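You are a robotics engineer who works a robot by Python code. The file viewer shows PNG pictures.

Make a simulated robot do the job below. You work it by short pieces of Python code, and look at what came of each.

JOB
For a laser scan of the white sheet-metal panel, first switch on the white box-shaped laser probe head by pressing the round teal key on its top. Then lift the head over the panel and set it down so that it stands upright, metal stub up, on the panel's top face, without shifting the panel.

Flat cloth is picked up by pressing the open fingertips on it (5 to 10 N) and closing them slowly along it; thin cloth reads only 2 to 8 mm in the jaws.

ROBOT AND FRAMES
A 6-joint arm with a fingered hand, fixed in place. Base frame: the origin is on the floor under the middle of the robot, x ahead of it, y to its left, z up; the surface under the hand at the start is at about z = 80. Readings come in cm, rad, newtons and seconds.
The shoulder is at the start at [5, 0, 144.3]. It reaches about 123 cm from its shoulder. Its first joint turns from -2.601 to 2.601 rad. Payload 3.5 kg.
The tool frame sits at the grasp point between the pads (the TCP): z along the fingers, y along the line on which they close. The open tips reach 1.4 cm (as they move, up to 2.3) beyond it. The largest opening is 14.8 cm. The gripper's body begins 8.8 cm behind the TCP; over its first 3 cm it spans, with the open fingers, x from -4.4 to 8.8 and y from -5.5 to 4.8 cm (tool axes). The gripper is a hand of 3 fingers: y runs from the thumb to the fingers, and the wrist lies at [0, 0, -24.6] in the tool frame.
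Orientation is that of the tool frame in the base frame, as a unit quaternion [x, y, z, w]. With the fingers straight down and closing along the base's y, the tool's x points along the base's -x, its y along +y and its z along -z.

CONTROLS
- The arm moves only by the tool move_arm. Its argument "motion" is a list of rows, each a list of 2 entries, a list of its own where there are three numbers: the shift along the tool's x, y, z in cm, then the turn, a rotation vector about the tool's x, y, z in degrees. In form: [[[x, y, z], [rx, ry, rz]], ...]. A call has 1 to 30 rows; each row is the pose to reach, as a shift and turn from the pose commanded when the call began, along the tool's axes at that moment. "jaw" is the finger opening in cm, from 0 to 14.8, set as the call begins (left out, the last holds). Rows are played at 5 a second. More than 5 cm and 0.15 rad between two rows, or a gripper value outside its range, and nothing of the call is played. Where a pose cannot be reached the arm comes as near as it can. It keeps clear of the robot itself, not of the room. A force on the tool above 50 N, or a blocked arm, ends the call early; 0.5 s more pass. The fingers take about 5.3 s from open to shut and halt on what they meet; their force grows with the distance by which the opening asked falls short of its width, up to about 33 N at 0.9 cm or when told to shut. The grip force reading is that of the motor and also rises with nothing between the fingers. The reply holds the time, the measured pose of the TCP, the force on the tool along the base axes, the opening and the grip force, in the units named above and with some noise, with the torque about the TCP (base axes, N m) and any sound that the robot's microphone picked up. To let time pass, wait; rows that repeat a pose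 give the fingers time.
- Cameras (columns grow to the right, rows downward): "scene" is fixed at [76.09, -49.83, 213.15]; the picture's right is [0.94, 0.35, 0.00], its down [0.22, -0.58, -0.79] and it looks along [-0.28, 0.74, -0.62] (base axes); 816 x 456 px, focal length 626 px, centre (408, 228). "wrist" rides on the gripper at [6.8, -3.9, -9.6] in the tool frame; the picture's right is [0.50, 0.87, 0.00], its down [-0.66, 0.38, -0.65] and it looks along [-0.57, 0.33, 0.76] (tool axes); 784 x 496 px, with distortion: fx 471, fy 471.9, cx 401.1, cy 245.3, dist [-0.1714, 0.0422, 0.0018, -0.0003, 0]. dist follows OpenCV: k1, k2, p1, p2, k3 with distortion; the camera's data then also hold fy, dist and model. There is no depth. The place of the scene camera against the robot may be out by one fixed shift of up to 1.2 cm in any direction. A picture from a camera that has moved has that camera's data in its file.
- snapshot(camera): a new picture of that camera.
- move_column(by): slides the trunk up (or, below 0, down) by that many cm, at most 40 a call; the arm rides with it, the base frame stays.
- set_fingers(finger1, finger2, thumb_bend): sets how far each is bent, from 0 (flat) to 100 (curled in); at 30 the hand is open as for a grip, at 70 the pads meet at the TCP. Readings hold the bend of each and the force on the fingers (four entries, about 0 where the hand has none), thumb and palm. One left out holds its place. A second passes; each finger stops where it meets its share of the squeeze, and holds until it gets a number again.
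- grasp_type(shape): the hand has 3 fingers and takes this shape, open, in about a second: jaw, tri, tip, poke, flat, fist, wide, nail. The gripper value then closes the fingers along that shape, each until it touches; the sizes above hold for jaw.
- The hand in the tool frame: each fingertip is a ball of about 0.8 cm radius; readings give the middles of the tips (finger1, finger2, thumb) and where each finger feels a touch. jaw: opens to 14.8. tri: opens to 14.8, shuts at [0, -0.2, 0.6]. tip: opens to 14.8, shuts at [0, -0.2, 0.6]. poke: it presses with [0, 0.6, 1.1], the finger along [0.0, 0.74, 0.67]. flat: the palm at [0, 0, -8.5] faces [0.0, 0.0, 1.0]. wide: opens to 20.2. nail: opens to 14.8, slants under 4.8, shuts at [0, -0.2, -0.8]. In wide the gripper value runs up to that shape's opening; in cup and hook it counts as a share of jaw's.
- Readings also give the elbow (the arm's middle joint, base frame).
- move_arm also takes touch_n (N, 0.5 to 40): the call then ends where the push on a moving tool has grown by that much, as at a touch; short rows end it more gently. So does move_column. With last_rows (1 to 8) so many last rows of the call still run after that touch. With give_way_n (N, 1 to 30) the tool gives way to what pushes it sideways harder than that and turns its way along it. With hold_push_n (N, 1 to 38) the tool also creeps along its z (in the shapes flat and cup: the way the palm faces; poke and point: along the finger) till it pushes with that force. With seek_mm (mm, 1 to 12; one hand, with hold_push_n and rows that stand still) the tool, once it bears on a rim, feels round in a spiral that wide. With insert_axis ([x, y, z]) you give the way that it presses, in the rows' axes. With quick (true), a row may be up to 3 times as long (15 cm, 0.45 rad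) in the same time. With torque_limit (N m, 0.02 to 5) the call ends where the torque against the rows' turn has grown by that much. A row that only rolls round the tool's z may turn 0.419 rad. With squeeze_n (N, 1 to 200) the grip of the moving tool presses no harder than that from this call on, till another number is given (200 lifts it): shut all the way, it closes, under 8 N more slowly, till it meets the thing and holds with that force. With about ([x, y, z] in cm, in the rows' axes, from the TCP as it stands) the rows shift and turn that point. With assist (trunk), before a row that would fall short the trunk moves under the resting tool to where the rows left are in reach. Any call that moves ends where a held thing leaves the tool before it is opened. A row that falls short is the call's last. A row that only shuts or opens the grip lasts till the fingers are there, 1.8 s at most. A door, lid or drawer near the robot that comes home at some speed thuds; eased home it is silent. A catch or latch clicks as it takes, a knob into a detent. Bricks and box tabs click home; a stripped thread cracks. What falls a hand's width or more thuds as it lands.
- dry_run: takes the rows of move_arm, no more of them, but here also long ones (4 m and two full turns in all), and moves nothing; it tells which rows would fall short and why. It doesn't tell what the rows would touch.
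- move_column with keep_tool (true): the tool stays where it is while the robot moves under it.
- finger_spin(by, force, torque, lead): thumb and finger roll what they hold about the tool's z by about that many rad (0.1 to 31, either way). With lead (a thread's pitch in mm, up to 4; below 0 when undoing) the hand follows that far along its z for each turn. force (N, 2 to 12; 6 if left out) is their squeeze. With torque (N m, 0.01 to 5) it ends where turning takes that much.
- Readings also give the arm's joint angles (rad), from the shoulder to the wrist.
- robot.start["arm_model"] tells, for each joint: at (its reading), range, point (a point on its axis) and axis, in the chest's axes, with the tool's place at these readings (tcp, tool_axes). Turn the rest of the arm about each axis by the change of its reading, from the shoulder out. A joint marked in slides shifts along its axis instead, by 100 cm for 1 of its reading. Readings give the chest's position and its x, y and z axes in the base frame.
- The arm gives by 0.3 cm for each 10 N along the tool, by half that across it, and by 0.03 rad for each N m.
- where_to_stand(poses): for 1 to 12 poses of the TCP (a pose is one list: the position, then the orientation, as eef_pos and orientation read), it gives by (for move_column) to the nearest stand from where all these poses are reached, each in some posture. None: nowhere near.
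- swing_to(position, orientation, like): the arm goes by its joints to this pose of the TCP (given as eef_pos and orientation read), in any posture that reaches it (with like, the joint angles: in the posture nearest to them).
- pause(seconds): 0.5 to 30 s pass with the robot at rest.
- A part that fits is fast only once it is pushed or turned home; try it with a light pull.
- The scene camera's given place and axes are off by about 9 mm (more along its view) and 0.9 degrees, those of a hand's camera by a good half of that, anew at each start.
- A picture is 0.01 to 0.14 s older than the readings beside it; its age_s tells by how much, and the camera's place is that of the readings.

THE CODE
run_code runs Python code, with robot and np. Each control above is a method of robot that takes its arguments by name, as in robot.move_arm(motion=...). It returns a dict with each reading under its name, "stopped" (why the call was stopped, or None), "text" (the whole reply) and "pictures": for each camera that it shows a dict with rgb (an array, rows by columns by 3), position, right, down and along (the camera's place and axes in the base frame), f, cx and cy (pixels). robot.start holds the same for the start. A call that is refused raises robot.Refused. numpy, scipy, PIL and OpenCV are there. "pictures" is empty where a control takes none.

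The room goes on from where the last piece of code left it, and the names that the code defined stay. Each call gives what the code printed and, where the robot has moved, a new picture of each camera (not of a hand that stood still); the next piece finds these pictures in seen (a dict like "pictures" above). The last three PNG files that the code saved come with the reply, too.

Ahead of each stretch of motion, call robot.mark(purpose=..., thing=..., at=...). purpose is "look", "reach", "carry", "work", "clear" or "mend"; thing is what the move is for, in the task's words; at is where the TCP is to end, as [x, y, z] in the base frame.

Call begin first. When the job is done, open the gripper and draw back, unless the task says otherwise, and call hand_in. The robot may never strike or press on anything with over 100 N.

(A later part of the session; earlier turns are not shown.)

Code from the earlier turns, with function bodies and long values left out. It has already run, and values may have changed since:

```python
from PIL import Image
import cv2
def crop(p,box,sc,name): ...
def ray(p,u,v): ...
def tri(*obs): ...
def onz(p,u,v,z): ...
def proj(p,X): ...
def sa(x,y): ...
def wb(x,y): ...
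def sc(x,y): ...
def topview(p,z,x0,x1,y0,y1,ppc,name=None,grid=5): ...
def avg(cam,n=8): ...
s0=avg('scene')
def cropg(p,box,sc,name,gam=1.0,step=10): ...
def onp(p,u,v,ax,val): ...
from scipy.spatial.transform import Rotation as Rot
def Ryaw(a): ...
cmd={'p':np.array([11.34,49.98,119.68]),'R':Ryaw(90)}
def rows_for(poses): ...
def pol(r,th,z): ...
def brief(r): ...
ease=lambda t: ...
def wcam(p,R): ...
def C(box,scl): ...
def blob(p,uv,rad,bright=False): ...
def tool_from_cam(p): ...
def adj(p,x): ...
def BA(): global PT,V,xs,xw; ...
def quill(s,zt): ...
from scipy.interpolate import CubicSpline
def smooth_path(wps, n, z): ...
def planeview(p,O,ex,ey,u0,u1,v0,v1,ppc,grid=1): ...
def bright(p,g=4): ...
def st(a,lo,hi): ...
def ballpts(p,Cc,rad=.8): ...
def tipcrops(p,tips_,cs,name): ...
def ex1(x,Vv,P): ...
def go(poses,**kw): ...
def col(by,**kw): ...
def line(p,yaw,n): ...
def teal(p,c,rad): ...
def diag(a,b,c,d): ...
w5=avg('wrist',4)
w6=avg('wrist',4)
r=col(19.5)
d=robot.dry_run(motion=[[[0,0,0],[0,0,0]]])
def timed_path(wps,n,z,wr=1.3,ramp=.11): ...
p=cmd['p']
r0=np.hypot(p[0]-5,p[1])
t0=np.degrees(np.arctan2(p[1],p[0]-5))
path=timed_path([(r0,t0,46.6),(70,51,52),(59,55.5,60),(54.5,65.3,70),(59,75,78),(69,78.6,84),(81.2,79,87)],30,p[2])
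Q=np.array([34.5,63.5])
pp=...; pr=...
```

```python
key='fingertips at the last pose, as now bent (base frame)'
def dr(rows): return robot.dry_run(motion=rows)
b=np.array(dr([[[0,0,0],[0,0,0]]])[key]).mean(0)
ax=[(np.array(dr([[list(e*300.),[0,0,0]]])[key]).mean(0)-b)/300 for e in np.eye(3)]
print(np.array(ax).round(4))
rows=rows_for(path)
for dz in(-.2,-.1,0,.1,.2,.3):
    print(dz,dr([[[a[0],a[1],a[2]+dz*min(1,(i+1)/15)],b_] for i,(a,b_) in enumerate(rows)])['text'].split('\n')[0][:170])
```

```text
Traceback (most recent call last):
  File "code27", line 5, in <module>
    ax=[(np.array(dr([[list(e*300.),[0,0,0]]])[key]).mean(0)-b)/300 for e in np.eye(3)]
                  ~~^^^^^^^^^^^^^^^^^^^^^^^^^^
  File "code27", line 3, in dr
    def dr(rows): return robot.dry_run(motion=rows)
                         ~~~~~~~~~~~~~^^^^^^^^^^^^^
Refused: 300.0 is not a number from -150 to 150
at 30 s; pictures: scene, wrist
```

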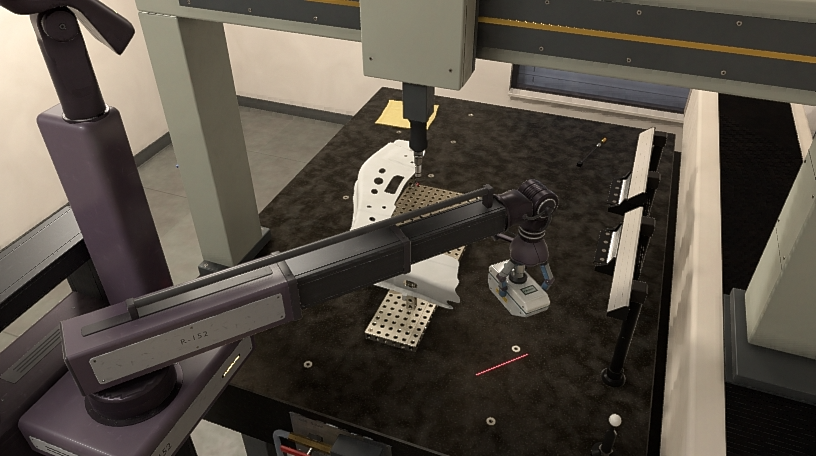

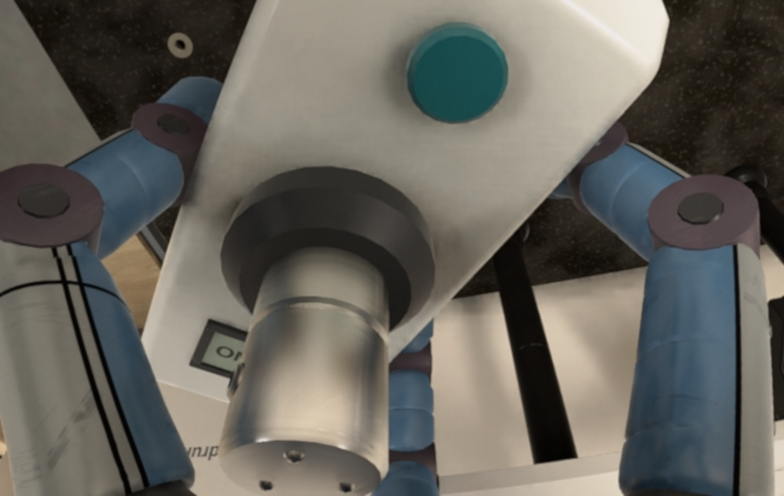

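```python
def cmd_axes():
    ax=[(np.array(dr([[(e*150.).tolist(),[0,0,0]]])[key]).mean(0)-np.array(dr([[(-e*150.).tolist(),[0,0,0]]])[key]).mean(0))/300 for e in np.eye(3)]
    return np.array(ax).T
M=cmd_axes();print(M.round(4),cmd['R'].as_matrix().round(4))
cmd['R']=Rot.from_matrix(M)
rows=rows_for(path)
for dz in(-.2,-.1,-.05,0,.05,.1,.2,.3):
    print(dz,dr([[[a[0],a[1],a[2]+dz],b_] for i,(a,b_) in enumerate(rows)])['text'].split('\n')[0][:170])
```

```text
[[-0.7259  0.6879 -0.0012]
 [ 0.688   0.7259  0.004 ]
 [ 0.0039  0.0021 -1.    ]] [[-0.7266  0.6871  0.    ]
 [ 0.6871  0.7266  0.    ]
 [ 0.      0.     -1.    ]]
-0.2 would fall short: row 13, 14, 15, 16, 17, 18, 19, 20, 21, 22, 23, 24, 25, 26, 27, 28, 29, 30 (row 13: the arm can't take that pose from this posture; short by 1.9 cm and 
-0.1 would fall short: row 14, 15, 16, 17, 18, 19, 21, 24, 25, 26, 27 (row 14: the arm can't take that pose from this posture; short by 2.1 cm and 0.035 rad; another posture o
-0.05 would fall short: row 14, 16, 17, 18, 19, 21, 25, 26, 27 (row 14: the arm can't take that pose from this posture; short by 1.1 cm and 0.017 rad; another posture of the ar
0 would fall short: row 16, 17, 18, 25, 26 (row 16: the arm can't take that pose from this posture; short by 2.1 cm and 0.035 rad; another posture of the arm reaches the la
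0.05 would fall short: row 16 (row 16: the arm can't take that pose from this posture; short by 1.1 cm and 0.017 rad; another posture of the arm reaches the last pose; with as
0.1 every row is in reach
0.2 would fall short: row 5, 6, 7, 9 (row 5: the arm can't take that pose from this posture; short by 1.7 cm and 0.017 rad; no clear posture reaches the last pose from here; 
0.3 would fall short: row 1, 2, 3, 4, 5, 6, 7, 8, 9, 10, 11, 12 (row 1: the arm can't take that pose from this posture; short by 0.3 cm and 0.0 rad; no clear posture reaches
at 30 s; pictures: scene, wrist
```

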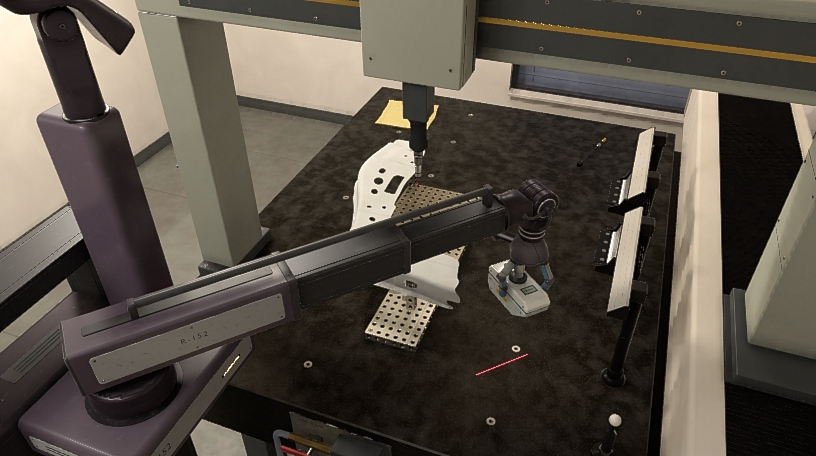

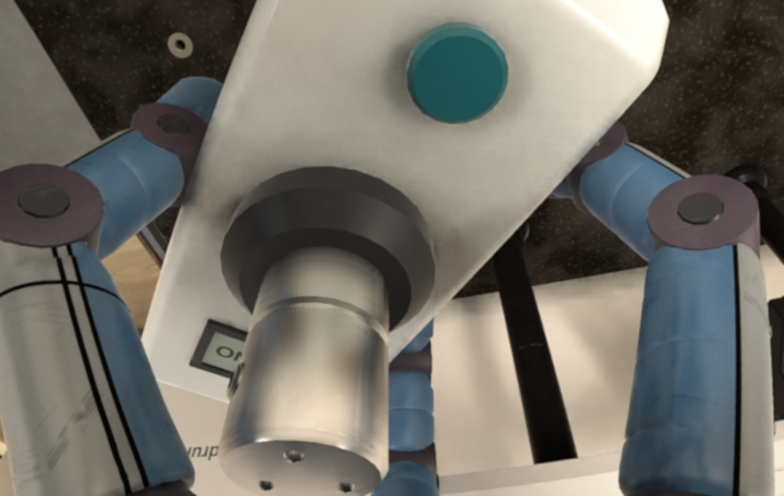

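```python
import re
base=[[[a[0],a[1],a[2]+.1],b_] for a,b_ in rows]
cen={}
for i in(0,3,6,9,12,15,18,21,24,28):
    a,b_=rows[i];est=[]
    for dz in(-1.0,-1.033,-1.066,1.0,1.033,1.066):
        t=dr(base[:i+1]+[[[a[0],a[1],a[2]+dz],b_]])['text'];m=re.search(r'short by ([\d.]+)',t)
        est.append(dz-np.sign(dz)*float(m.group(1)))
    cen[i]=np.mean(est);print(i,a,np.round(est,2),round(cen[i],3))
```

```text
0 [0.013, -0.387, -0.001] [0.   0.07 0.03 0.   0.03 0.07] 0.033
3 [0.23, -6.035, -0.012] [-0.1  -0.03 -0.07 -0.1  -0.07 -0.03] -0.067
6 [0.835, -13.696, -0.025] [ 0.   -0.03 -0.07 -0.1  -0.07 -0.03] -0.05
9 [2.233, -21.328, -0.036] [ 0.   -0.03 -0.07  0.   -0.07 -0.03] -0.033
12 [5.801, -28.652, -0.038] [0.1  0.17 0.13 0.1  0.13 0.17] 0.133
15 [13.362, -34.073, -0.021] [0.2  0.27 0.23 0.2  0.23 0.27] 0.233
18 [22.597, -34.163, 0.014] [0.1  0.17 0.13 0.1  0.13 0.07] 0.117
21 [29.491, -30.073, 0.048] [0.1  0.17 0.13 0.1  0.13 0.17] 0.133
24 [34.549, -24.286, 0.079] [0.2  0.27 0.23 0.2  0.23 0.27] 0.233
28 [39.049, -17.439, 0.111] [0.2  0.17 0.13 0.1  0.13 0.17] 0.15
at 30 s; pictures: scene, wrist
```

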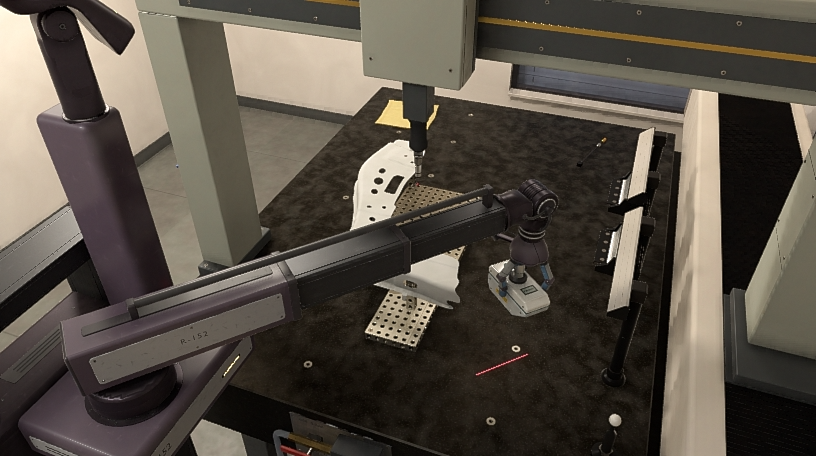

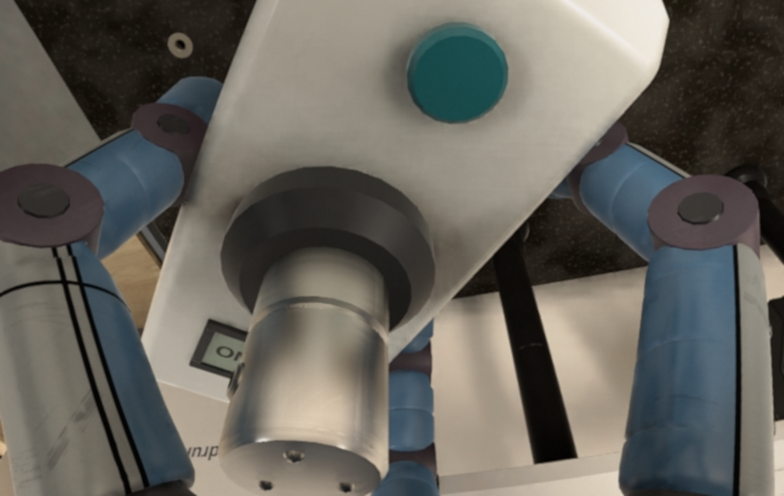

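```python
off=np.interp(np.arange(30),list(cen),list(cen.values()))
mk=lambda e:[[[a[0],a[1],round(a[2]+o+e,3)],b_] for (a,b_),o in zip(rows,off)]
ok=[dr(mk(e))['text'].startswith('every') for e in(-.08,0,.08)];print(ok)
s5=avg('scene')
if ok[1]:
    r=robot.move_arm(motion=mk(0));print(r['text'])
    cmd['p']=np.array(r['eef_pos']);cmd['R']=Rot.from_quat(r['orientation'])
```

```text
[True, True, True]
time: 34.2
eef_pos: [29.63, 48.93, 109.06]
orientation: [0.191, 0.982, -0.001, -0.002]
contact_force: [-0.1, 0.6, -3.5]
moment: [0.06, -0.01, 0.02]
gripper_width: 7.71
grasp_force: 15.1
shape: jaw
bend: [56.0, 56.0, 45.0]
finger forces: [8.8, 8.7, 0.0, 0.1, 17.6, 0.0]
fingertips: [[2.96, 1.85, 0.47], [-3.04, 1.83, 0.55], [0.01, -5.81, 0.67]]
touch: [[2.95, 1.29, 0.56], [-3.0, 1.28, 0.51], [0.07, -5.26, 0.53]]
joint angles: [-1.101, 0.0, 0.054, 0.054, 0.003, -1.574, -0.086]
elbow: [25.22, 40.09, 133.97]
out of reach, approached as far as the arm can: row 16 (row 16: the arm can't take that pose from this posture; short by 2.1 cm and 0.035 rad)
joints allow a turn about the tool's z of: [2.967, -2.793]
trunk travel left (down, up): [-85.1, 11.9]
chest position: [0.06, -0.0, 133.72]
chest axes: [[1.0, 0.0, 0.0], [0.0, 1.0, -0.0003], [0.0, 0.0003, 1.0]]
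at 34 s; pictures: scene, wrist
```

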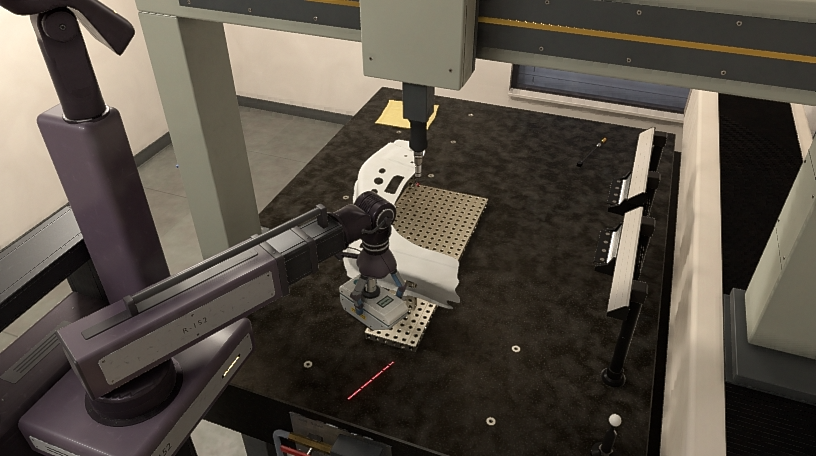

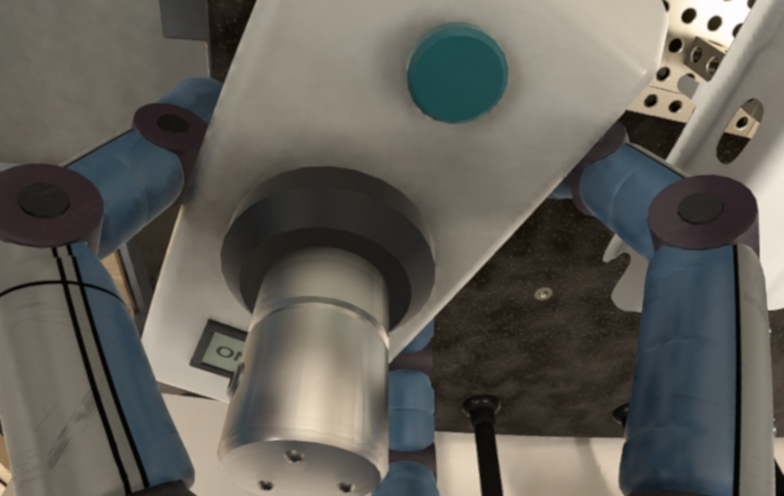

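```python
def sync(r):
    M=cmd_axes();cmd['R']=Rot.from_matrix(M)
    ps=[np.array(dr([[[d,d*.7,d*.9],[0,0,0]]])[key])-cmd['R'].apply(np.array(r['fingertips'])+[d,d*.7,d*.9]) for d in(0,.033,.066)]
    cmd['p']=np.mean(ps,(0,1));print('cmd',cmd['p'].round(2),'meas',r['eef_pos'],M.round(4))
sync(r)
def center(rows_,i):
    a,b_=rows_[i];est=[]
    for dz in(-1.0,-1.033,-1.066,1.0,1.033,1.066):
        t=dr(rows_[:i+1]+[[[a[0],a[1],a[2]+dz],b_]])['text'];m=re.search(r'short by ([\d.]+)',t)
        est.append(dz-np.sign(dz)*float(m.group(1)))
    return round(np.mean(est),3),round(np.std(est),3)
print(center([[[0,0,0],[0,0,0]]],0))
p=cmd['p'];r0=np.hypot(p[0]-5,p[1]);t0=np.degrees(np.arctan2(p[1],p[0]-5));print(r0,t0)
path=timed_path([(r0,t0,68),(55.8,70.5,74),(60.5,76,79),(69,78.6,84),(81.2,79,87)],18,p[2],ramp=.2)
rows=rows_for(path);print(dr(rows)['text'])
for i in range(0,18,2): print(i,path[i][0].round(1),center(rows,i))
print([center([[[0,0,0],[0,0,0]]]*(i+1),i) for i in(0,5,10,20)])
```

```text
cmd [ 29.62  48.95 109.19] meas [29.63, 48.93, 109.06] [[-9.281e-01  3.720e-01  0.000e+00]
 [ 3.719e-01  9.283e-01  1.000e-04]
 [ 0.000e+00  0.000e+00 -1.000e+00]]
(np.float64(-0.067), np.float64(0.027))
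54.788395080922186 63.29700532733047
every row is in reach
fingertips at the last pose, as now bent (base frame): [[17.6, 81.7, 108.7], [23.6, 81.4, 108.7], [20.2, 73.9, 108.6]]
0 [ 29.3  49.1 109.2] (np.float64(-0.017), np.float64(0.032))
2 [ 26.3  50.7 109.2] (np.float64(-0.033), np.float64(0.027))
4 [ 22.1  54.2 109.2] (np.float64(-0.1), np.float64(0.027))
6 [ 19.6  58.7 109.2] (np.float64(-0.05), np.float64(0.032))
8 [ 18.7  63.3 109.2] (np.float64(-0.033), np.float64(0.027))
10 [ 18.7  67.9 109.2] (np.float64(0.0), np.float64(0.027))
12 [ 19.1  72.5 109.2] (np.float64(0.133), np.float64(0.027))
14 [ 19.9  76.9 109.2] (np.float64(0.2), np.float64(0.027))
16 [ 20.4  79.4 109.2] (np.float64(0.167), np.float64(0.027))
[(np.float64(-0.067), np.float64(0.027)), (np.float64(-0.1), np.float64(0.027)), (np.float64(-0.067), np.float64(0.027)), (np.float64(-0.1), np.float64(0.027))]
at 34 s; pictures: scene, wrist
```

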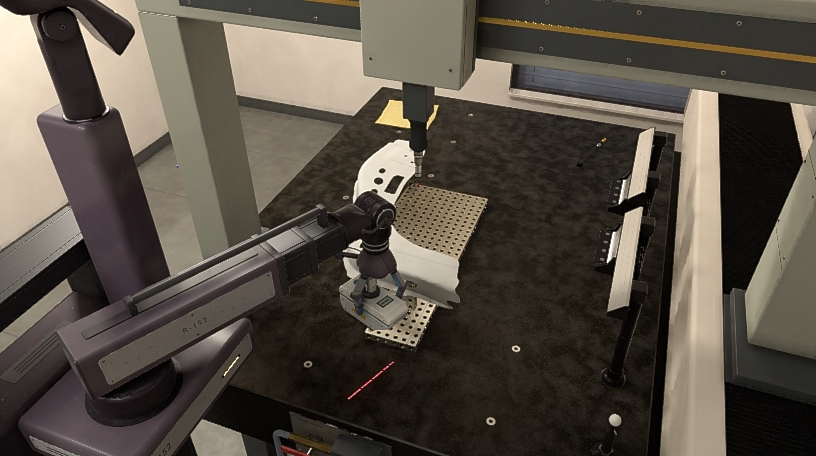

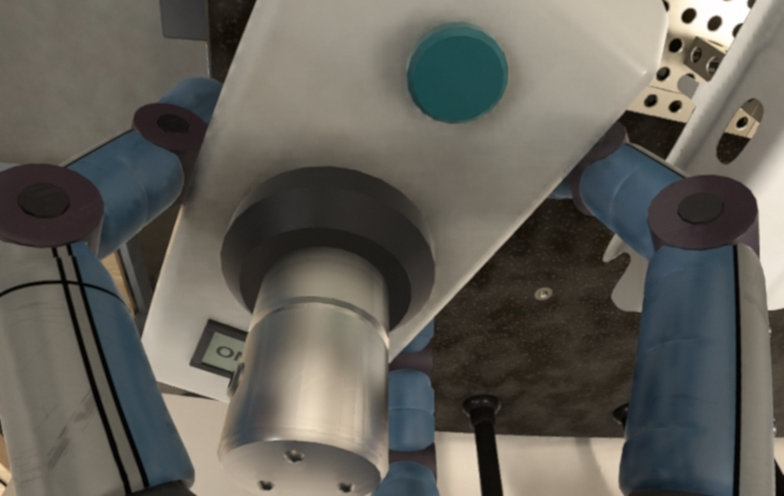

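```python
r=go(path)
s6=avg('scene');w7=avg('wrist',4)
```

```text
time: 38.3
eef_pos: [20.53, 79.69, 109.1]
orientation: [0.027, 1.0, 0.001, 0.001]
contact_force: [0.3, 0.3, -3.9]
moment: [0.07, -0.03, -0.01]
gripper_width: 7.71
grasp_force: 15.3
shape: jaw
bend: [56.0, 56.0, 45.0]
finger forces: [8.7, 8.7, 0.1, 0.1, 17.3, 0.0]
fingertips: [[2.96, 1.85, 0.47], [-3.04, 1.83, 0.55], [0.01, -5.81, 0.67]]
touch: [[3.02, 1.33, 0.53], [-3.05, 1.31, 0.41], [0.0, -5.26, 0.45]]
joint angles: [-1.379, 0.0, 0.185, 0.185, -0.002, -1.571, -0.138]
elbow: [18.59, 69.65, 133.66]
joints allow a turn about the tool's z of: [3.142, -2.793]
trunk travel left (down, up): [-85.1, 11.9]
chest position: [0.03, -0.06, 133.67]
chest axes: [[1.0, 0.0, 0.0], [0.0, 1.0, -0.0005], [0.0, 0.0005, 1.0]]
at 38 s; pictures: scene, wrist
```

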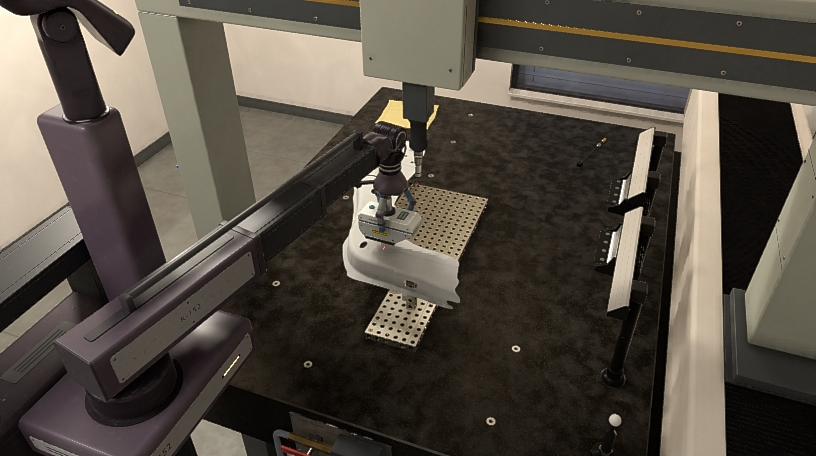

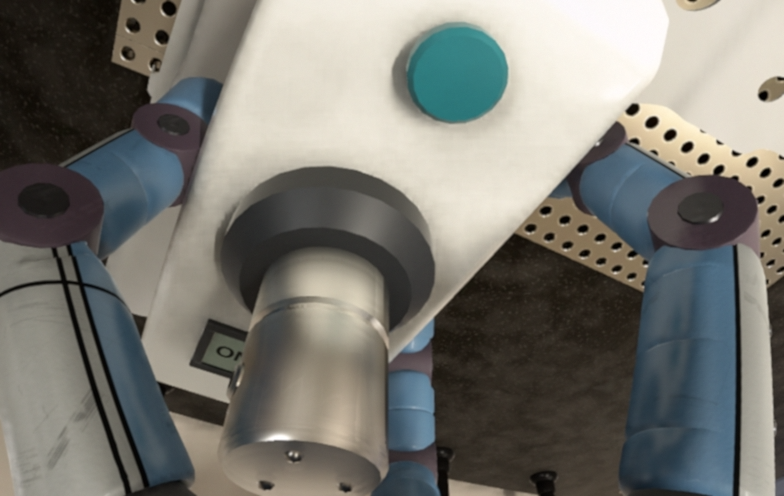

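```python
t7,R7=tool_from_cam(w7)
foot=np.array([[-2.5,-4.6,0],[6,-4.6,0],[6,.6,0],[-2.5,.6,0]])@R7.T+t7;foot[:,2]=98.75;print(foot)
box=(335,180,470,315);scl=7
im=np.array(Image.fromarray(s6['rgb']).crop(box).resize((135*scl,135*scl),Image.BICUBIC))
cv2.polylines(im,[((proj(V['s'],foot)+.5-box[:2])*scl).astype(np.int32)],True,(0,255,0),1);Image.fromarray(im).save('a.png')
a=topview(V['w0'],98.65,5,48,62,92,22,grid=2);a=st(a,130,250)
cv2.polylines(a,[np.stack([(foot[:,0]-5)*22,(92-foot[:,1])*22],1).astype(np.int32)],True,(255,0,0),2);Image.fromarray(a).save('b.png')
```

```text
[[22.94376051 75.16552601 98.75      ]
 [14.45382368 75.60279969 98.75      ]
 [14.72125715 80.79594445 98.75      ]
 [23.21119397 80.35867078 98.75      ]]
at 38 s; pictures: a.png, b.png
```

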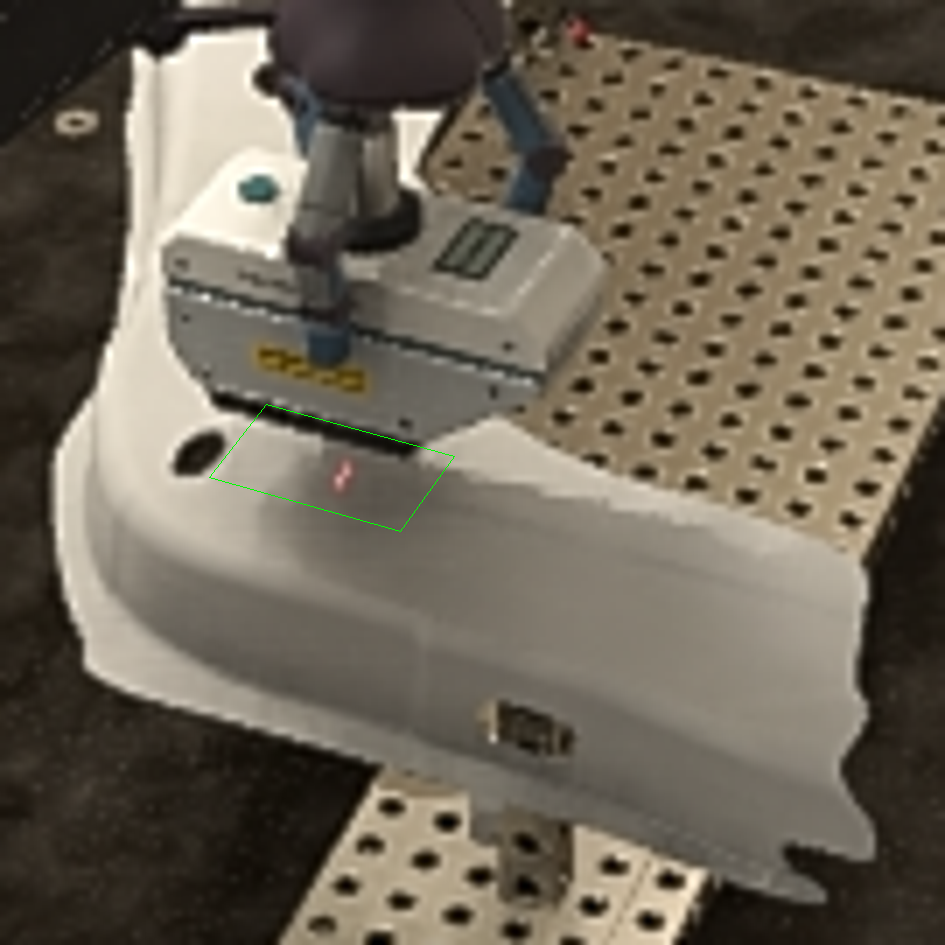

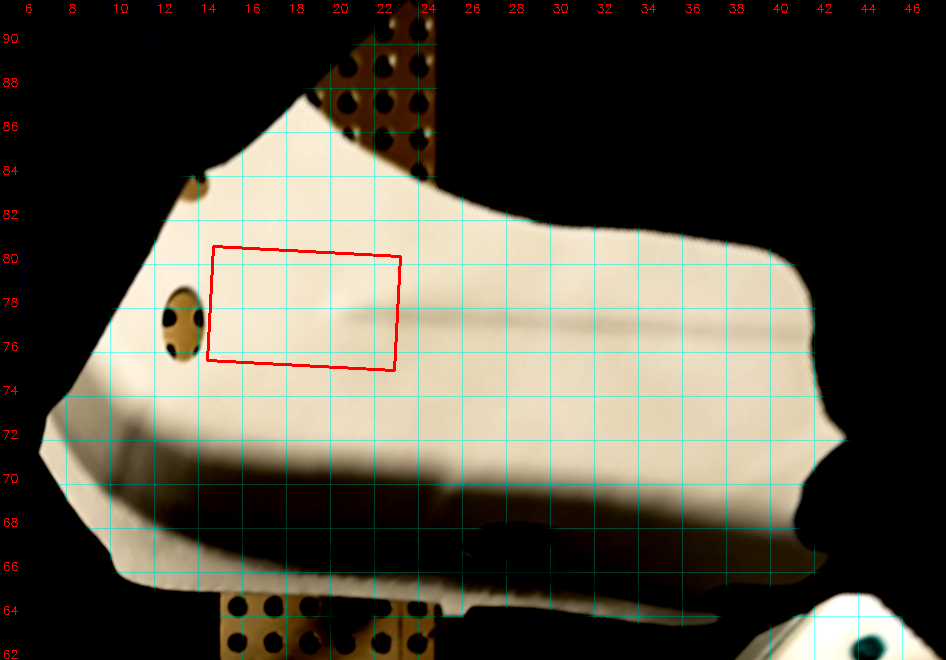

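```python
r=col(-4.0,touch_n=3)
s7=avg('scene');w8=avg('wrist',4)
print(teal(w7,(460,73),90),teal(w8,(460,73),90))
def shift(a,b,box):
    g=lambda p:cv2.cvtColor(p['rgb'],cv2.COLOR_RGB2GRAY)[box[1]:box[3],box[0]:box[2]].astype(np.float32)
    Wm=np.eye(2,3,dtype=np.float32);c,Wm=cv2.findTransformECC(g(a),g(b),Wm,cv2.MOTION_TRANSLATION);return Wm[:,2].round(2),round(c,3)
print(shift(s0,s7,(438,262,470,312)),shift(s0,s7,(336,245,375,290)),shift(s0,s7,(360,315,430,355)))
cropg(s7,(335,180,470,315),7,'a.png')
```

```text
time: 41.1
eef_pos: [20.53, 79.78, 105.79]
orientation: [0.027, 1.0, 0.001, 0.001]
contact_force: [0.5, -0.5, -3.7]
moment: [0.06, 0.0, 0.0]
gripper_width: 7.74
grasp_force: 15.2
shape: jaw
bend: [56.0, 56.0, 45.0]
finger forces: [8.8, 8.8, 0.1, 0.0, 17.4, 0.1]
fingertips: [[2.96, 1.85, 0.47], [-2.99, 1.82, 0.37], [0.01, -5.81, 0.67]]
touch: [[3.07, 1.25, 0.42], [-2.99, 1.28, 0.48], [-0.06, -5.27, 0.51]]
joint angles: [-1.379, 0.0, 0.187, 0.187, -0.002, -1.571, -0.138]
elbow: [18.59, 70.04, 130.48]
trunk travel left (down, up): [-81.8, 15.2]
chest position: [-0.09, 0.06, 130.39]
chest axes: [[1.0, 0.0, 0.0], [0.0, 1.0, -0.0005], [0.0, 0.0005, 1.0]]
stopped: the force on the tool changed by as much as was asked; the commanded pose is now the measured one
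(np.float64(457.9461870904782), np.float64(73.16241461034434)) (np.float64(457.82494071697585), np.float64(72.91435346631329))
(array([0.05, 0.09], dtype=float32), 0.98) (array([-0.25,  0.57], dtype=float32), 0.887) (array([-0.02, -0.03], dtype=float32), 0.999)
at 41 s; pictures: scene, wrist, a.png
```

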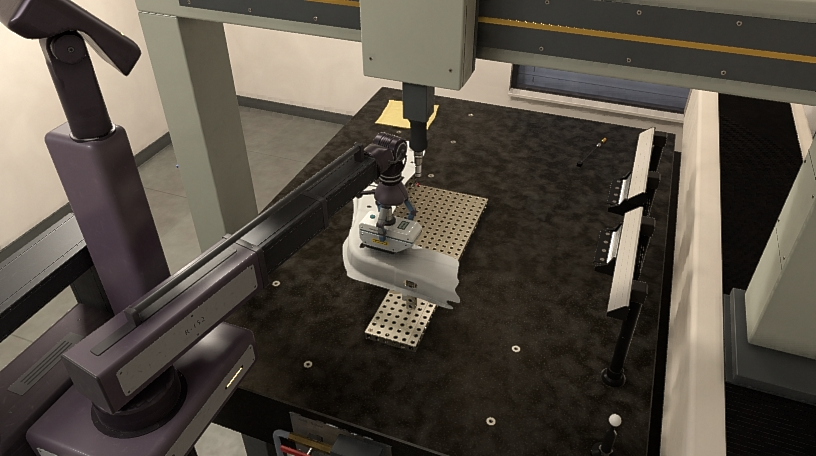

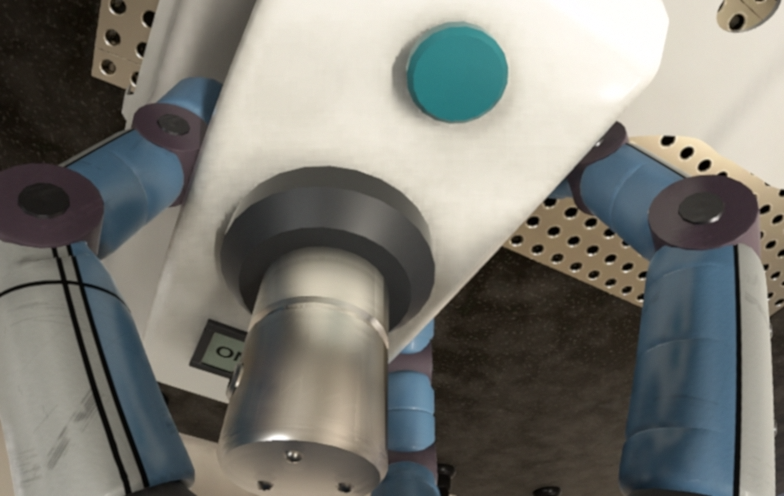

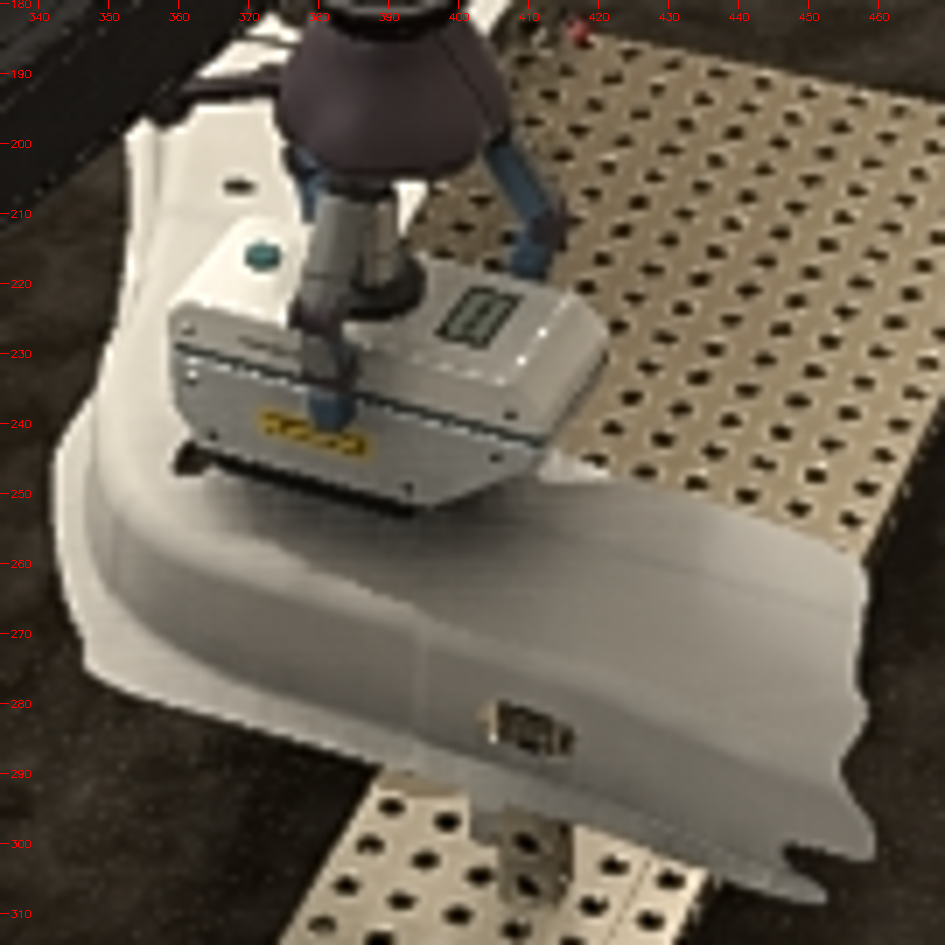

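```python
r=col(-0.2)
s8=avg('scene');w9=avg('wrist',4)
print(teal(w9,(460,73),90),shift(s7,s8,(438,262,470,312)),shift(s7,s8,(336,255,365,290)))
```

```text
time: 41.5
eef_pos: [20.56, 79.73, 105.79]
orientation: [0.027, 1.0, 0.002, 0.001]
contact_force: [0.1, 0.7, -1.2]
moment: [0.1, -0.03, -0.04]
gripper_width: 7.65
grasp_force: 15.1
shape: jaw
bend: [56.0, 56.0, 45.0]
finger forces: [9.8, 9.2, 0.0, 0.0, 18.3, 0.1]
fingertips: [[2.9, 1.8, 0.42], [-3.06, 1.75, 0.49], [0.01, -5.8, 0.47]]
touch: [[2.9, 1.31, 0.56], [-3.05, 1.14, 0.42], [-0.03, -5.33, 0.54]]
joint angles: [-1.377, 0.0, 0.185, 0.185, -0.002, -1.569, -0.138]
elbow: [18.55, 69.67, 130.07]
trunk travel left (down, up): [-81.6, 15.4]
chest position: [-0.11, 0.08, 130.38]
chest axes: [[1.0, 0.0, 0.0001], [0.0, 1.0, -0.0002], [-0.0001, 0.0002, 1.0]]
(np.float64(457.6328989771613), np.float64(74.14347765167437)) (array([-0.  , -0.02], dtype=float32), 1.0) (array([0., 0.], dtype=float32), 1.0)
at 42 s; pictures: scene, wrist
```

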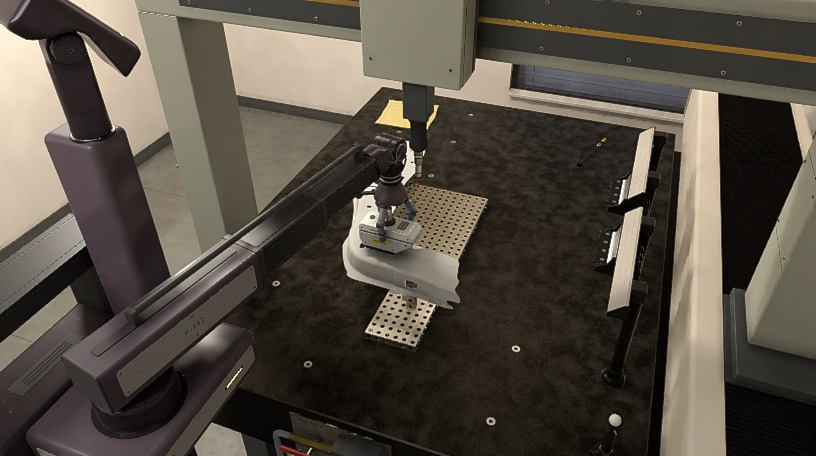

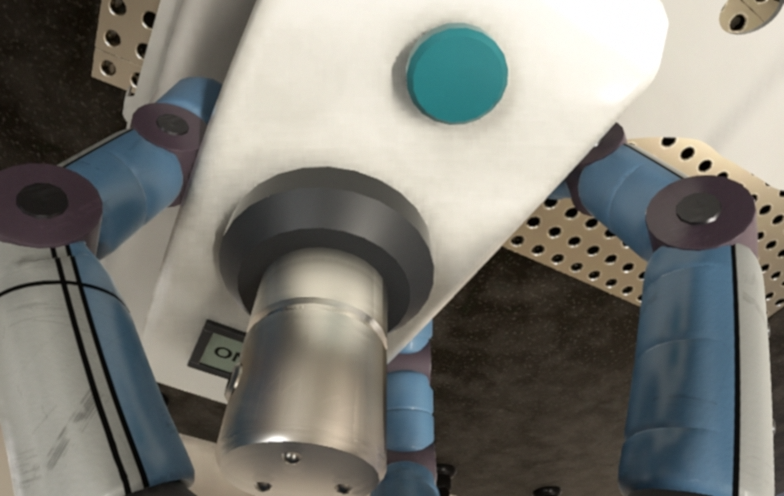

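```python
robot.mark(purpose='clear',thing='laser probe head',at=[15.5,54,118.8])
r=robot.move_arm(motion=[[[0,0,0],[0,0,0]]]*4,jaw=14.8);print(r['text'])
s9=avg('scene');print(shift(s7,s9,(438,262,470,312)),shift(s7,s9,(336,255,365,290)))
cropg(s9,(335,180,470,315),7,'a.png')
```

```text
time: 43.9
eef_pos: [20.51, 79.64, 105.53]
orientation: [0.027, 1.0, 0.0, 0.001]
contact_force: [0.2, -0.3, -0.1]
mean force: [-0.1, 0.3, 0.69]
moment: [0.01, 0.03, -0.04]
gripper_width: 14.76
grasp_force: 0.1
shape: jaw
bend: [30.0, 30.0, 30.0]
finger forces: [0.0, 0.0, 0.0, 0.1, 0.1, 0.1]
fingertips: [[7.05, 4.1, 0.6], [-7.04, 4.08, 0.64], [-0.04, -8.26, 0.62]]
joint angles: [-1.379, 0.0, 0.187, 0.187, -0.002, -1.573, -0.138]
elbow: [18.3, 69.81, 130.22]
joints allow a turn about the tool's z of: [3.142, -2.793]
trunk travel left (down, up): [-81.6, 15.4]
chest position: [-0.07, 0.0, 130.08]
chest axes: [[1.0, 0.0, 0.0001], [0.0, 1.0, -0.0002], [-0.0001, 0.0002, 1.0]]
(array([-0.01, -0.01], dtype=float32), 1.0) (array([ 0., -0.], dtype=float32), 1.0)
at 44 s; pictures: scene, wrist, a.png
```

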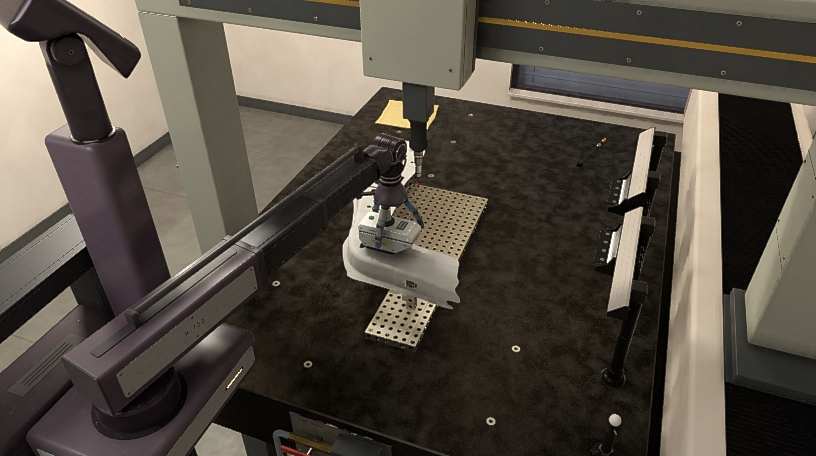

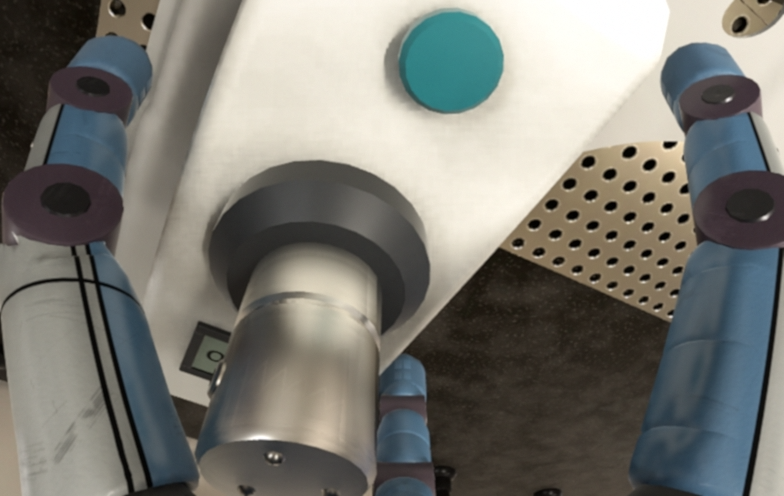

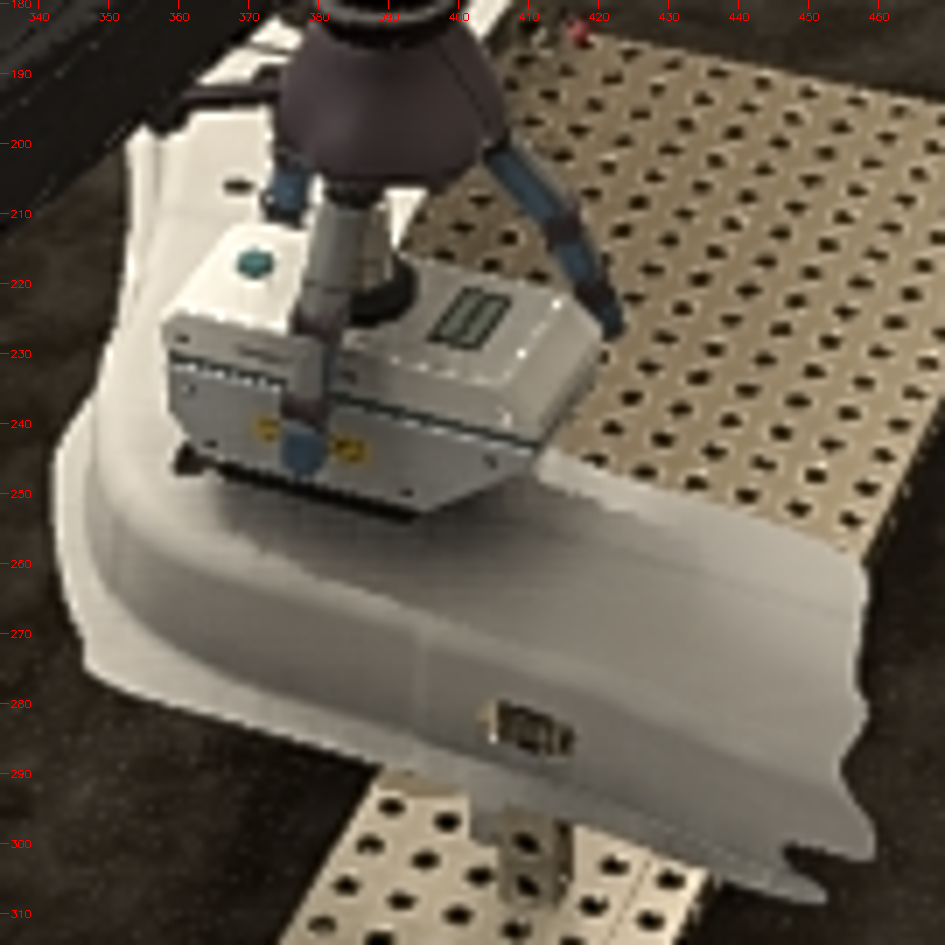

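```python
r=col(12)
w10=avg('wrist',4);s10=avg('scene')
sync(r)
p=cmd['p'];path=line(pol(58,79.5,p[2]),87,12);rows=rows_for(path);print(dr(rows)['text'])
print([center(rows,i)[0] for i in range(12)])
```

```text
time: 45.9
eef_pos: [20.61, 79.7, 117.44]
orientation: [0.027, 1.0, 0.0, 0.001]
contact_force: [0.4, 0.2, 0.7]
moment: [0.02, 0.01, 0.0]
gripper_width: 14.76
grasp_force: 0.0
shape: jaw
bend: [30.0, 30.0, 30.0]
finger forces: [0.0, 0.0, 0.1, 0.0, 0.1, 0.0]
fingertips: [[7.05, 4.1, 0.6], [-7.04, 4.08, 0.64], [-0.04, -8.26, 0.62]]
joint angles: [-1.379, 0.0, 0.187, 0.187, -0.002, -1.573, -0.138]
elbow: [18.33, 69.6, 142.11]
trunk travel left (down, up): [-93.6, 3.4]
chest position: [0.03, 0.14, 142.11]
chest axes: [[1.0, 0.0, 0.0001], [0.0, 1.0, -0.0004], [-0.0001, 0.0004, 1.0]]
cmd [ 20.54  79.7  117.69] meas [20.61, 79.7, 117.44] [[-9.986e-01  5.430e-02  1.900e-03]
 [ 5.430e-02  9.986e-01  6.000e-04]
 [-1.800e-03  7.000e-04 -1.000e+00]]
every row is in reach
fingertips at the last pose, as now bent (base frame): [[8.7, 61.5, 117.1], [22.9, 60.7, 117.1], [15.1, 48.8, 117.1]]
[np.float64(0.033), np.float64(0.0), np.float64(-0.017), np.float64(-0.067), np.float64(-0.1), np.float64(-0.1), np.float64(-0.05), np.float64(-0.067), np.float64(-0.05), np.float64(-0.033), np.float64(0.0), np.float64(0.033)]
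at 46 s; pictures: scene, wrist
```

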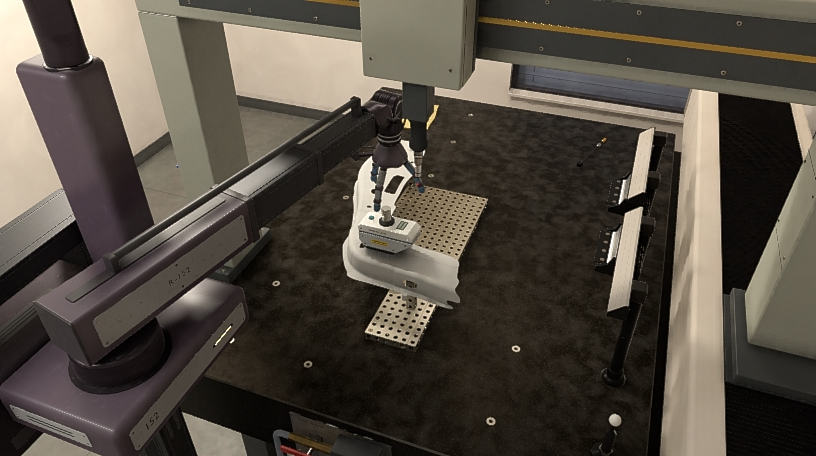

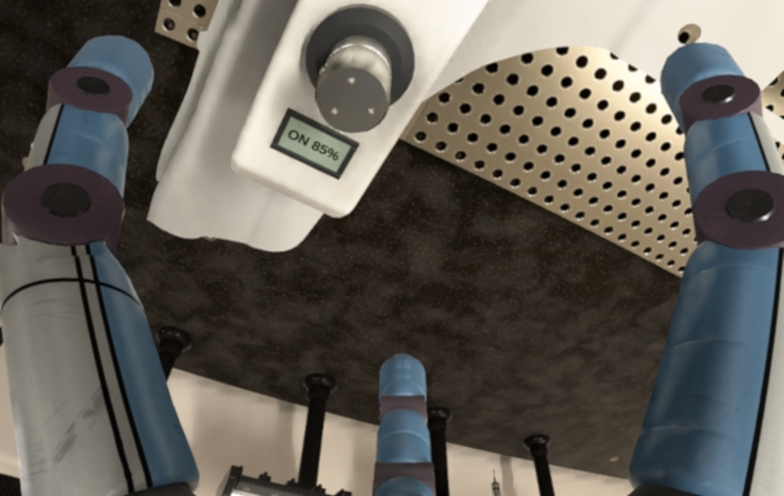

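```python
robot.mark(purpose='clear',thing='laser probe head',at=[float(v) for v in path[-1][0]])
r=go(path)
s11=avg('scene');w11=avg('wrist',4)
print('panel',shift(s0,s11,(438,262,470,312)),shift(s0,s11,(336,258,360,290)),'head',shift(s10,s11,(358,222,422,255)))
def cr(p): return np.array(Image.fromarray(p['rgb']).crop((330,130,480,355)).resize((600,900),Image.BICUBIC))
Image.fromarray(np.hstack([cr(s0),cr(s11)])).save('a.png')
```

```text
time: 48.6
eef_pos: [15.97, 58.43, 117.57]
orientation: [0.027, 1.0, 0.0, 0.001]
contact_force: [0.1, 0.1, 0.8]
moment: [-0.01, 0.0, -0.02]
gripper_width: 14.76
grasp_force: 0.1
shape: jaw
bend: [30.0, 30.0, 30.0]
finger forces: [0.1, 0.0, 0.0, 0.0, 0.0, 0.0]
fingertips: [[7.05, 4.1, 0.6], [-7.04, 4.08, 0.64], [-0.04, -8.26, 0.62]]
joint angles: [-1.388, 0.0, 0.077, 0.077, -0.002, -1.573, -0.129]
elbow: [14.18, 48.66, 141.93]
out of reach, approached as far as the arm can: row 11 (row 11: the arm can't take that pose from this posture; short by 1.2 cm and 0.0 rad)
joints allow a turn about the tool's z of: [3.142, -2.793]
trunk travel left (down, up): [-93.6, 3.4]
chest position: [0.03, 0.09, 142.11]
chest axes: [[1.0, 0.0, 0.0001], [0.0, 1.0, 0.0], [-0.0001, 0.0, 1.0]]
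panel (array([0.05, 0.1 ], dtype=float32), 0.998) (array([ 0.02, -0.01], dtype=float32), 1.0) head (array([ 0.13, -0.03], dtype=float32), 0.848)
at 49 s; pictures: scene, wrist, a.png
```

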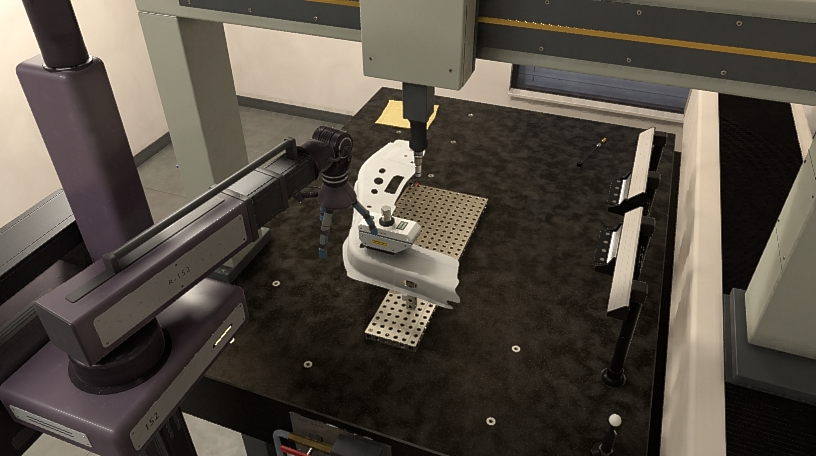

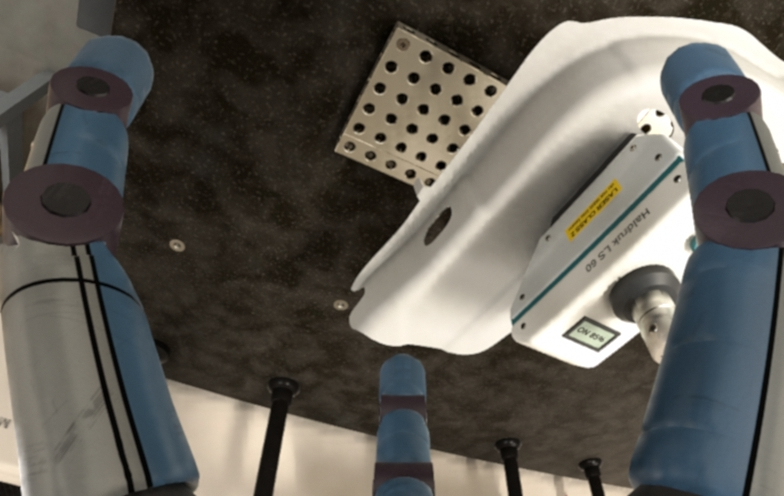

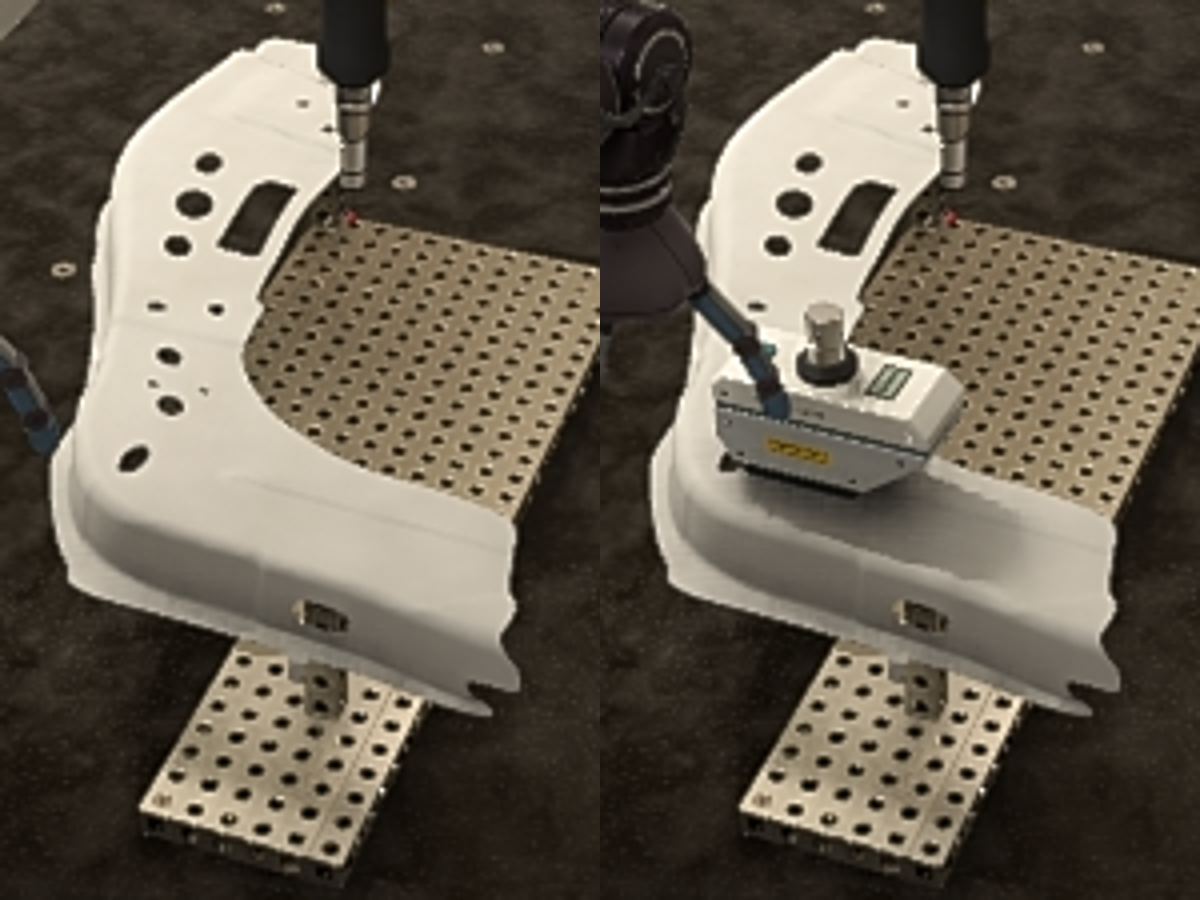

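Request:
hand_in()

```text
Handed in.
```

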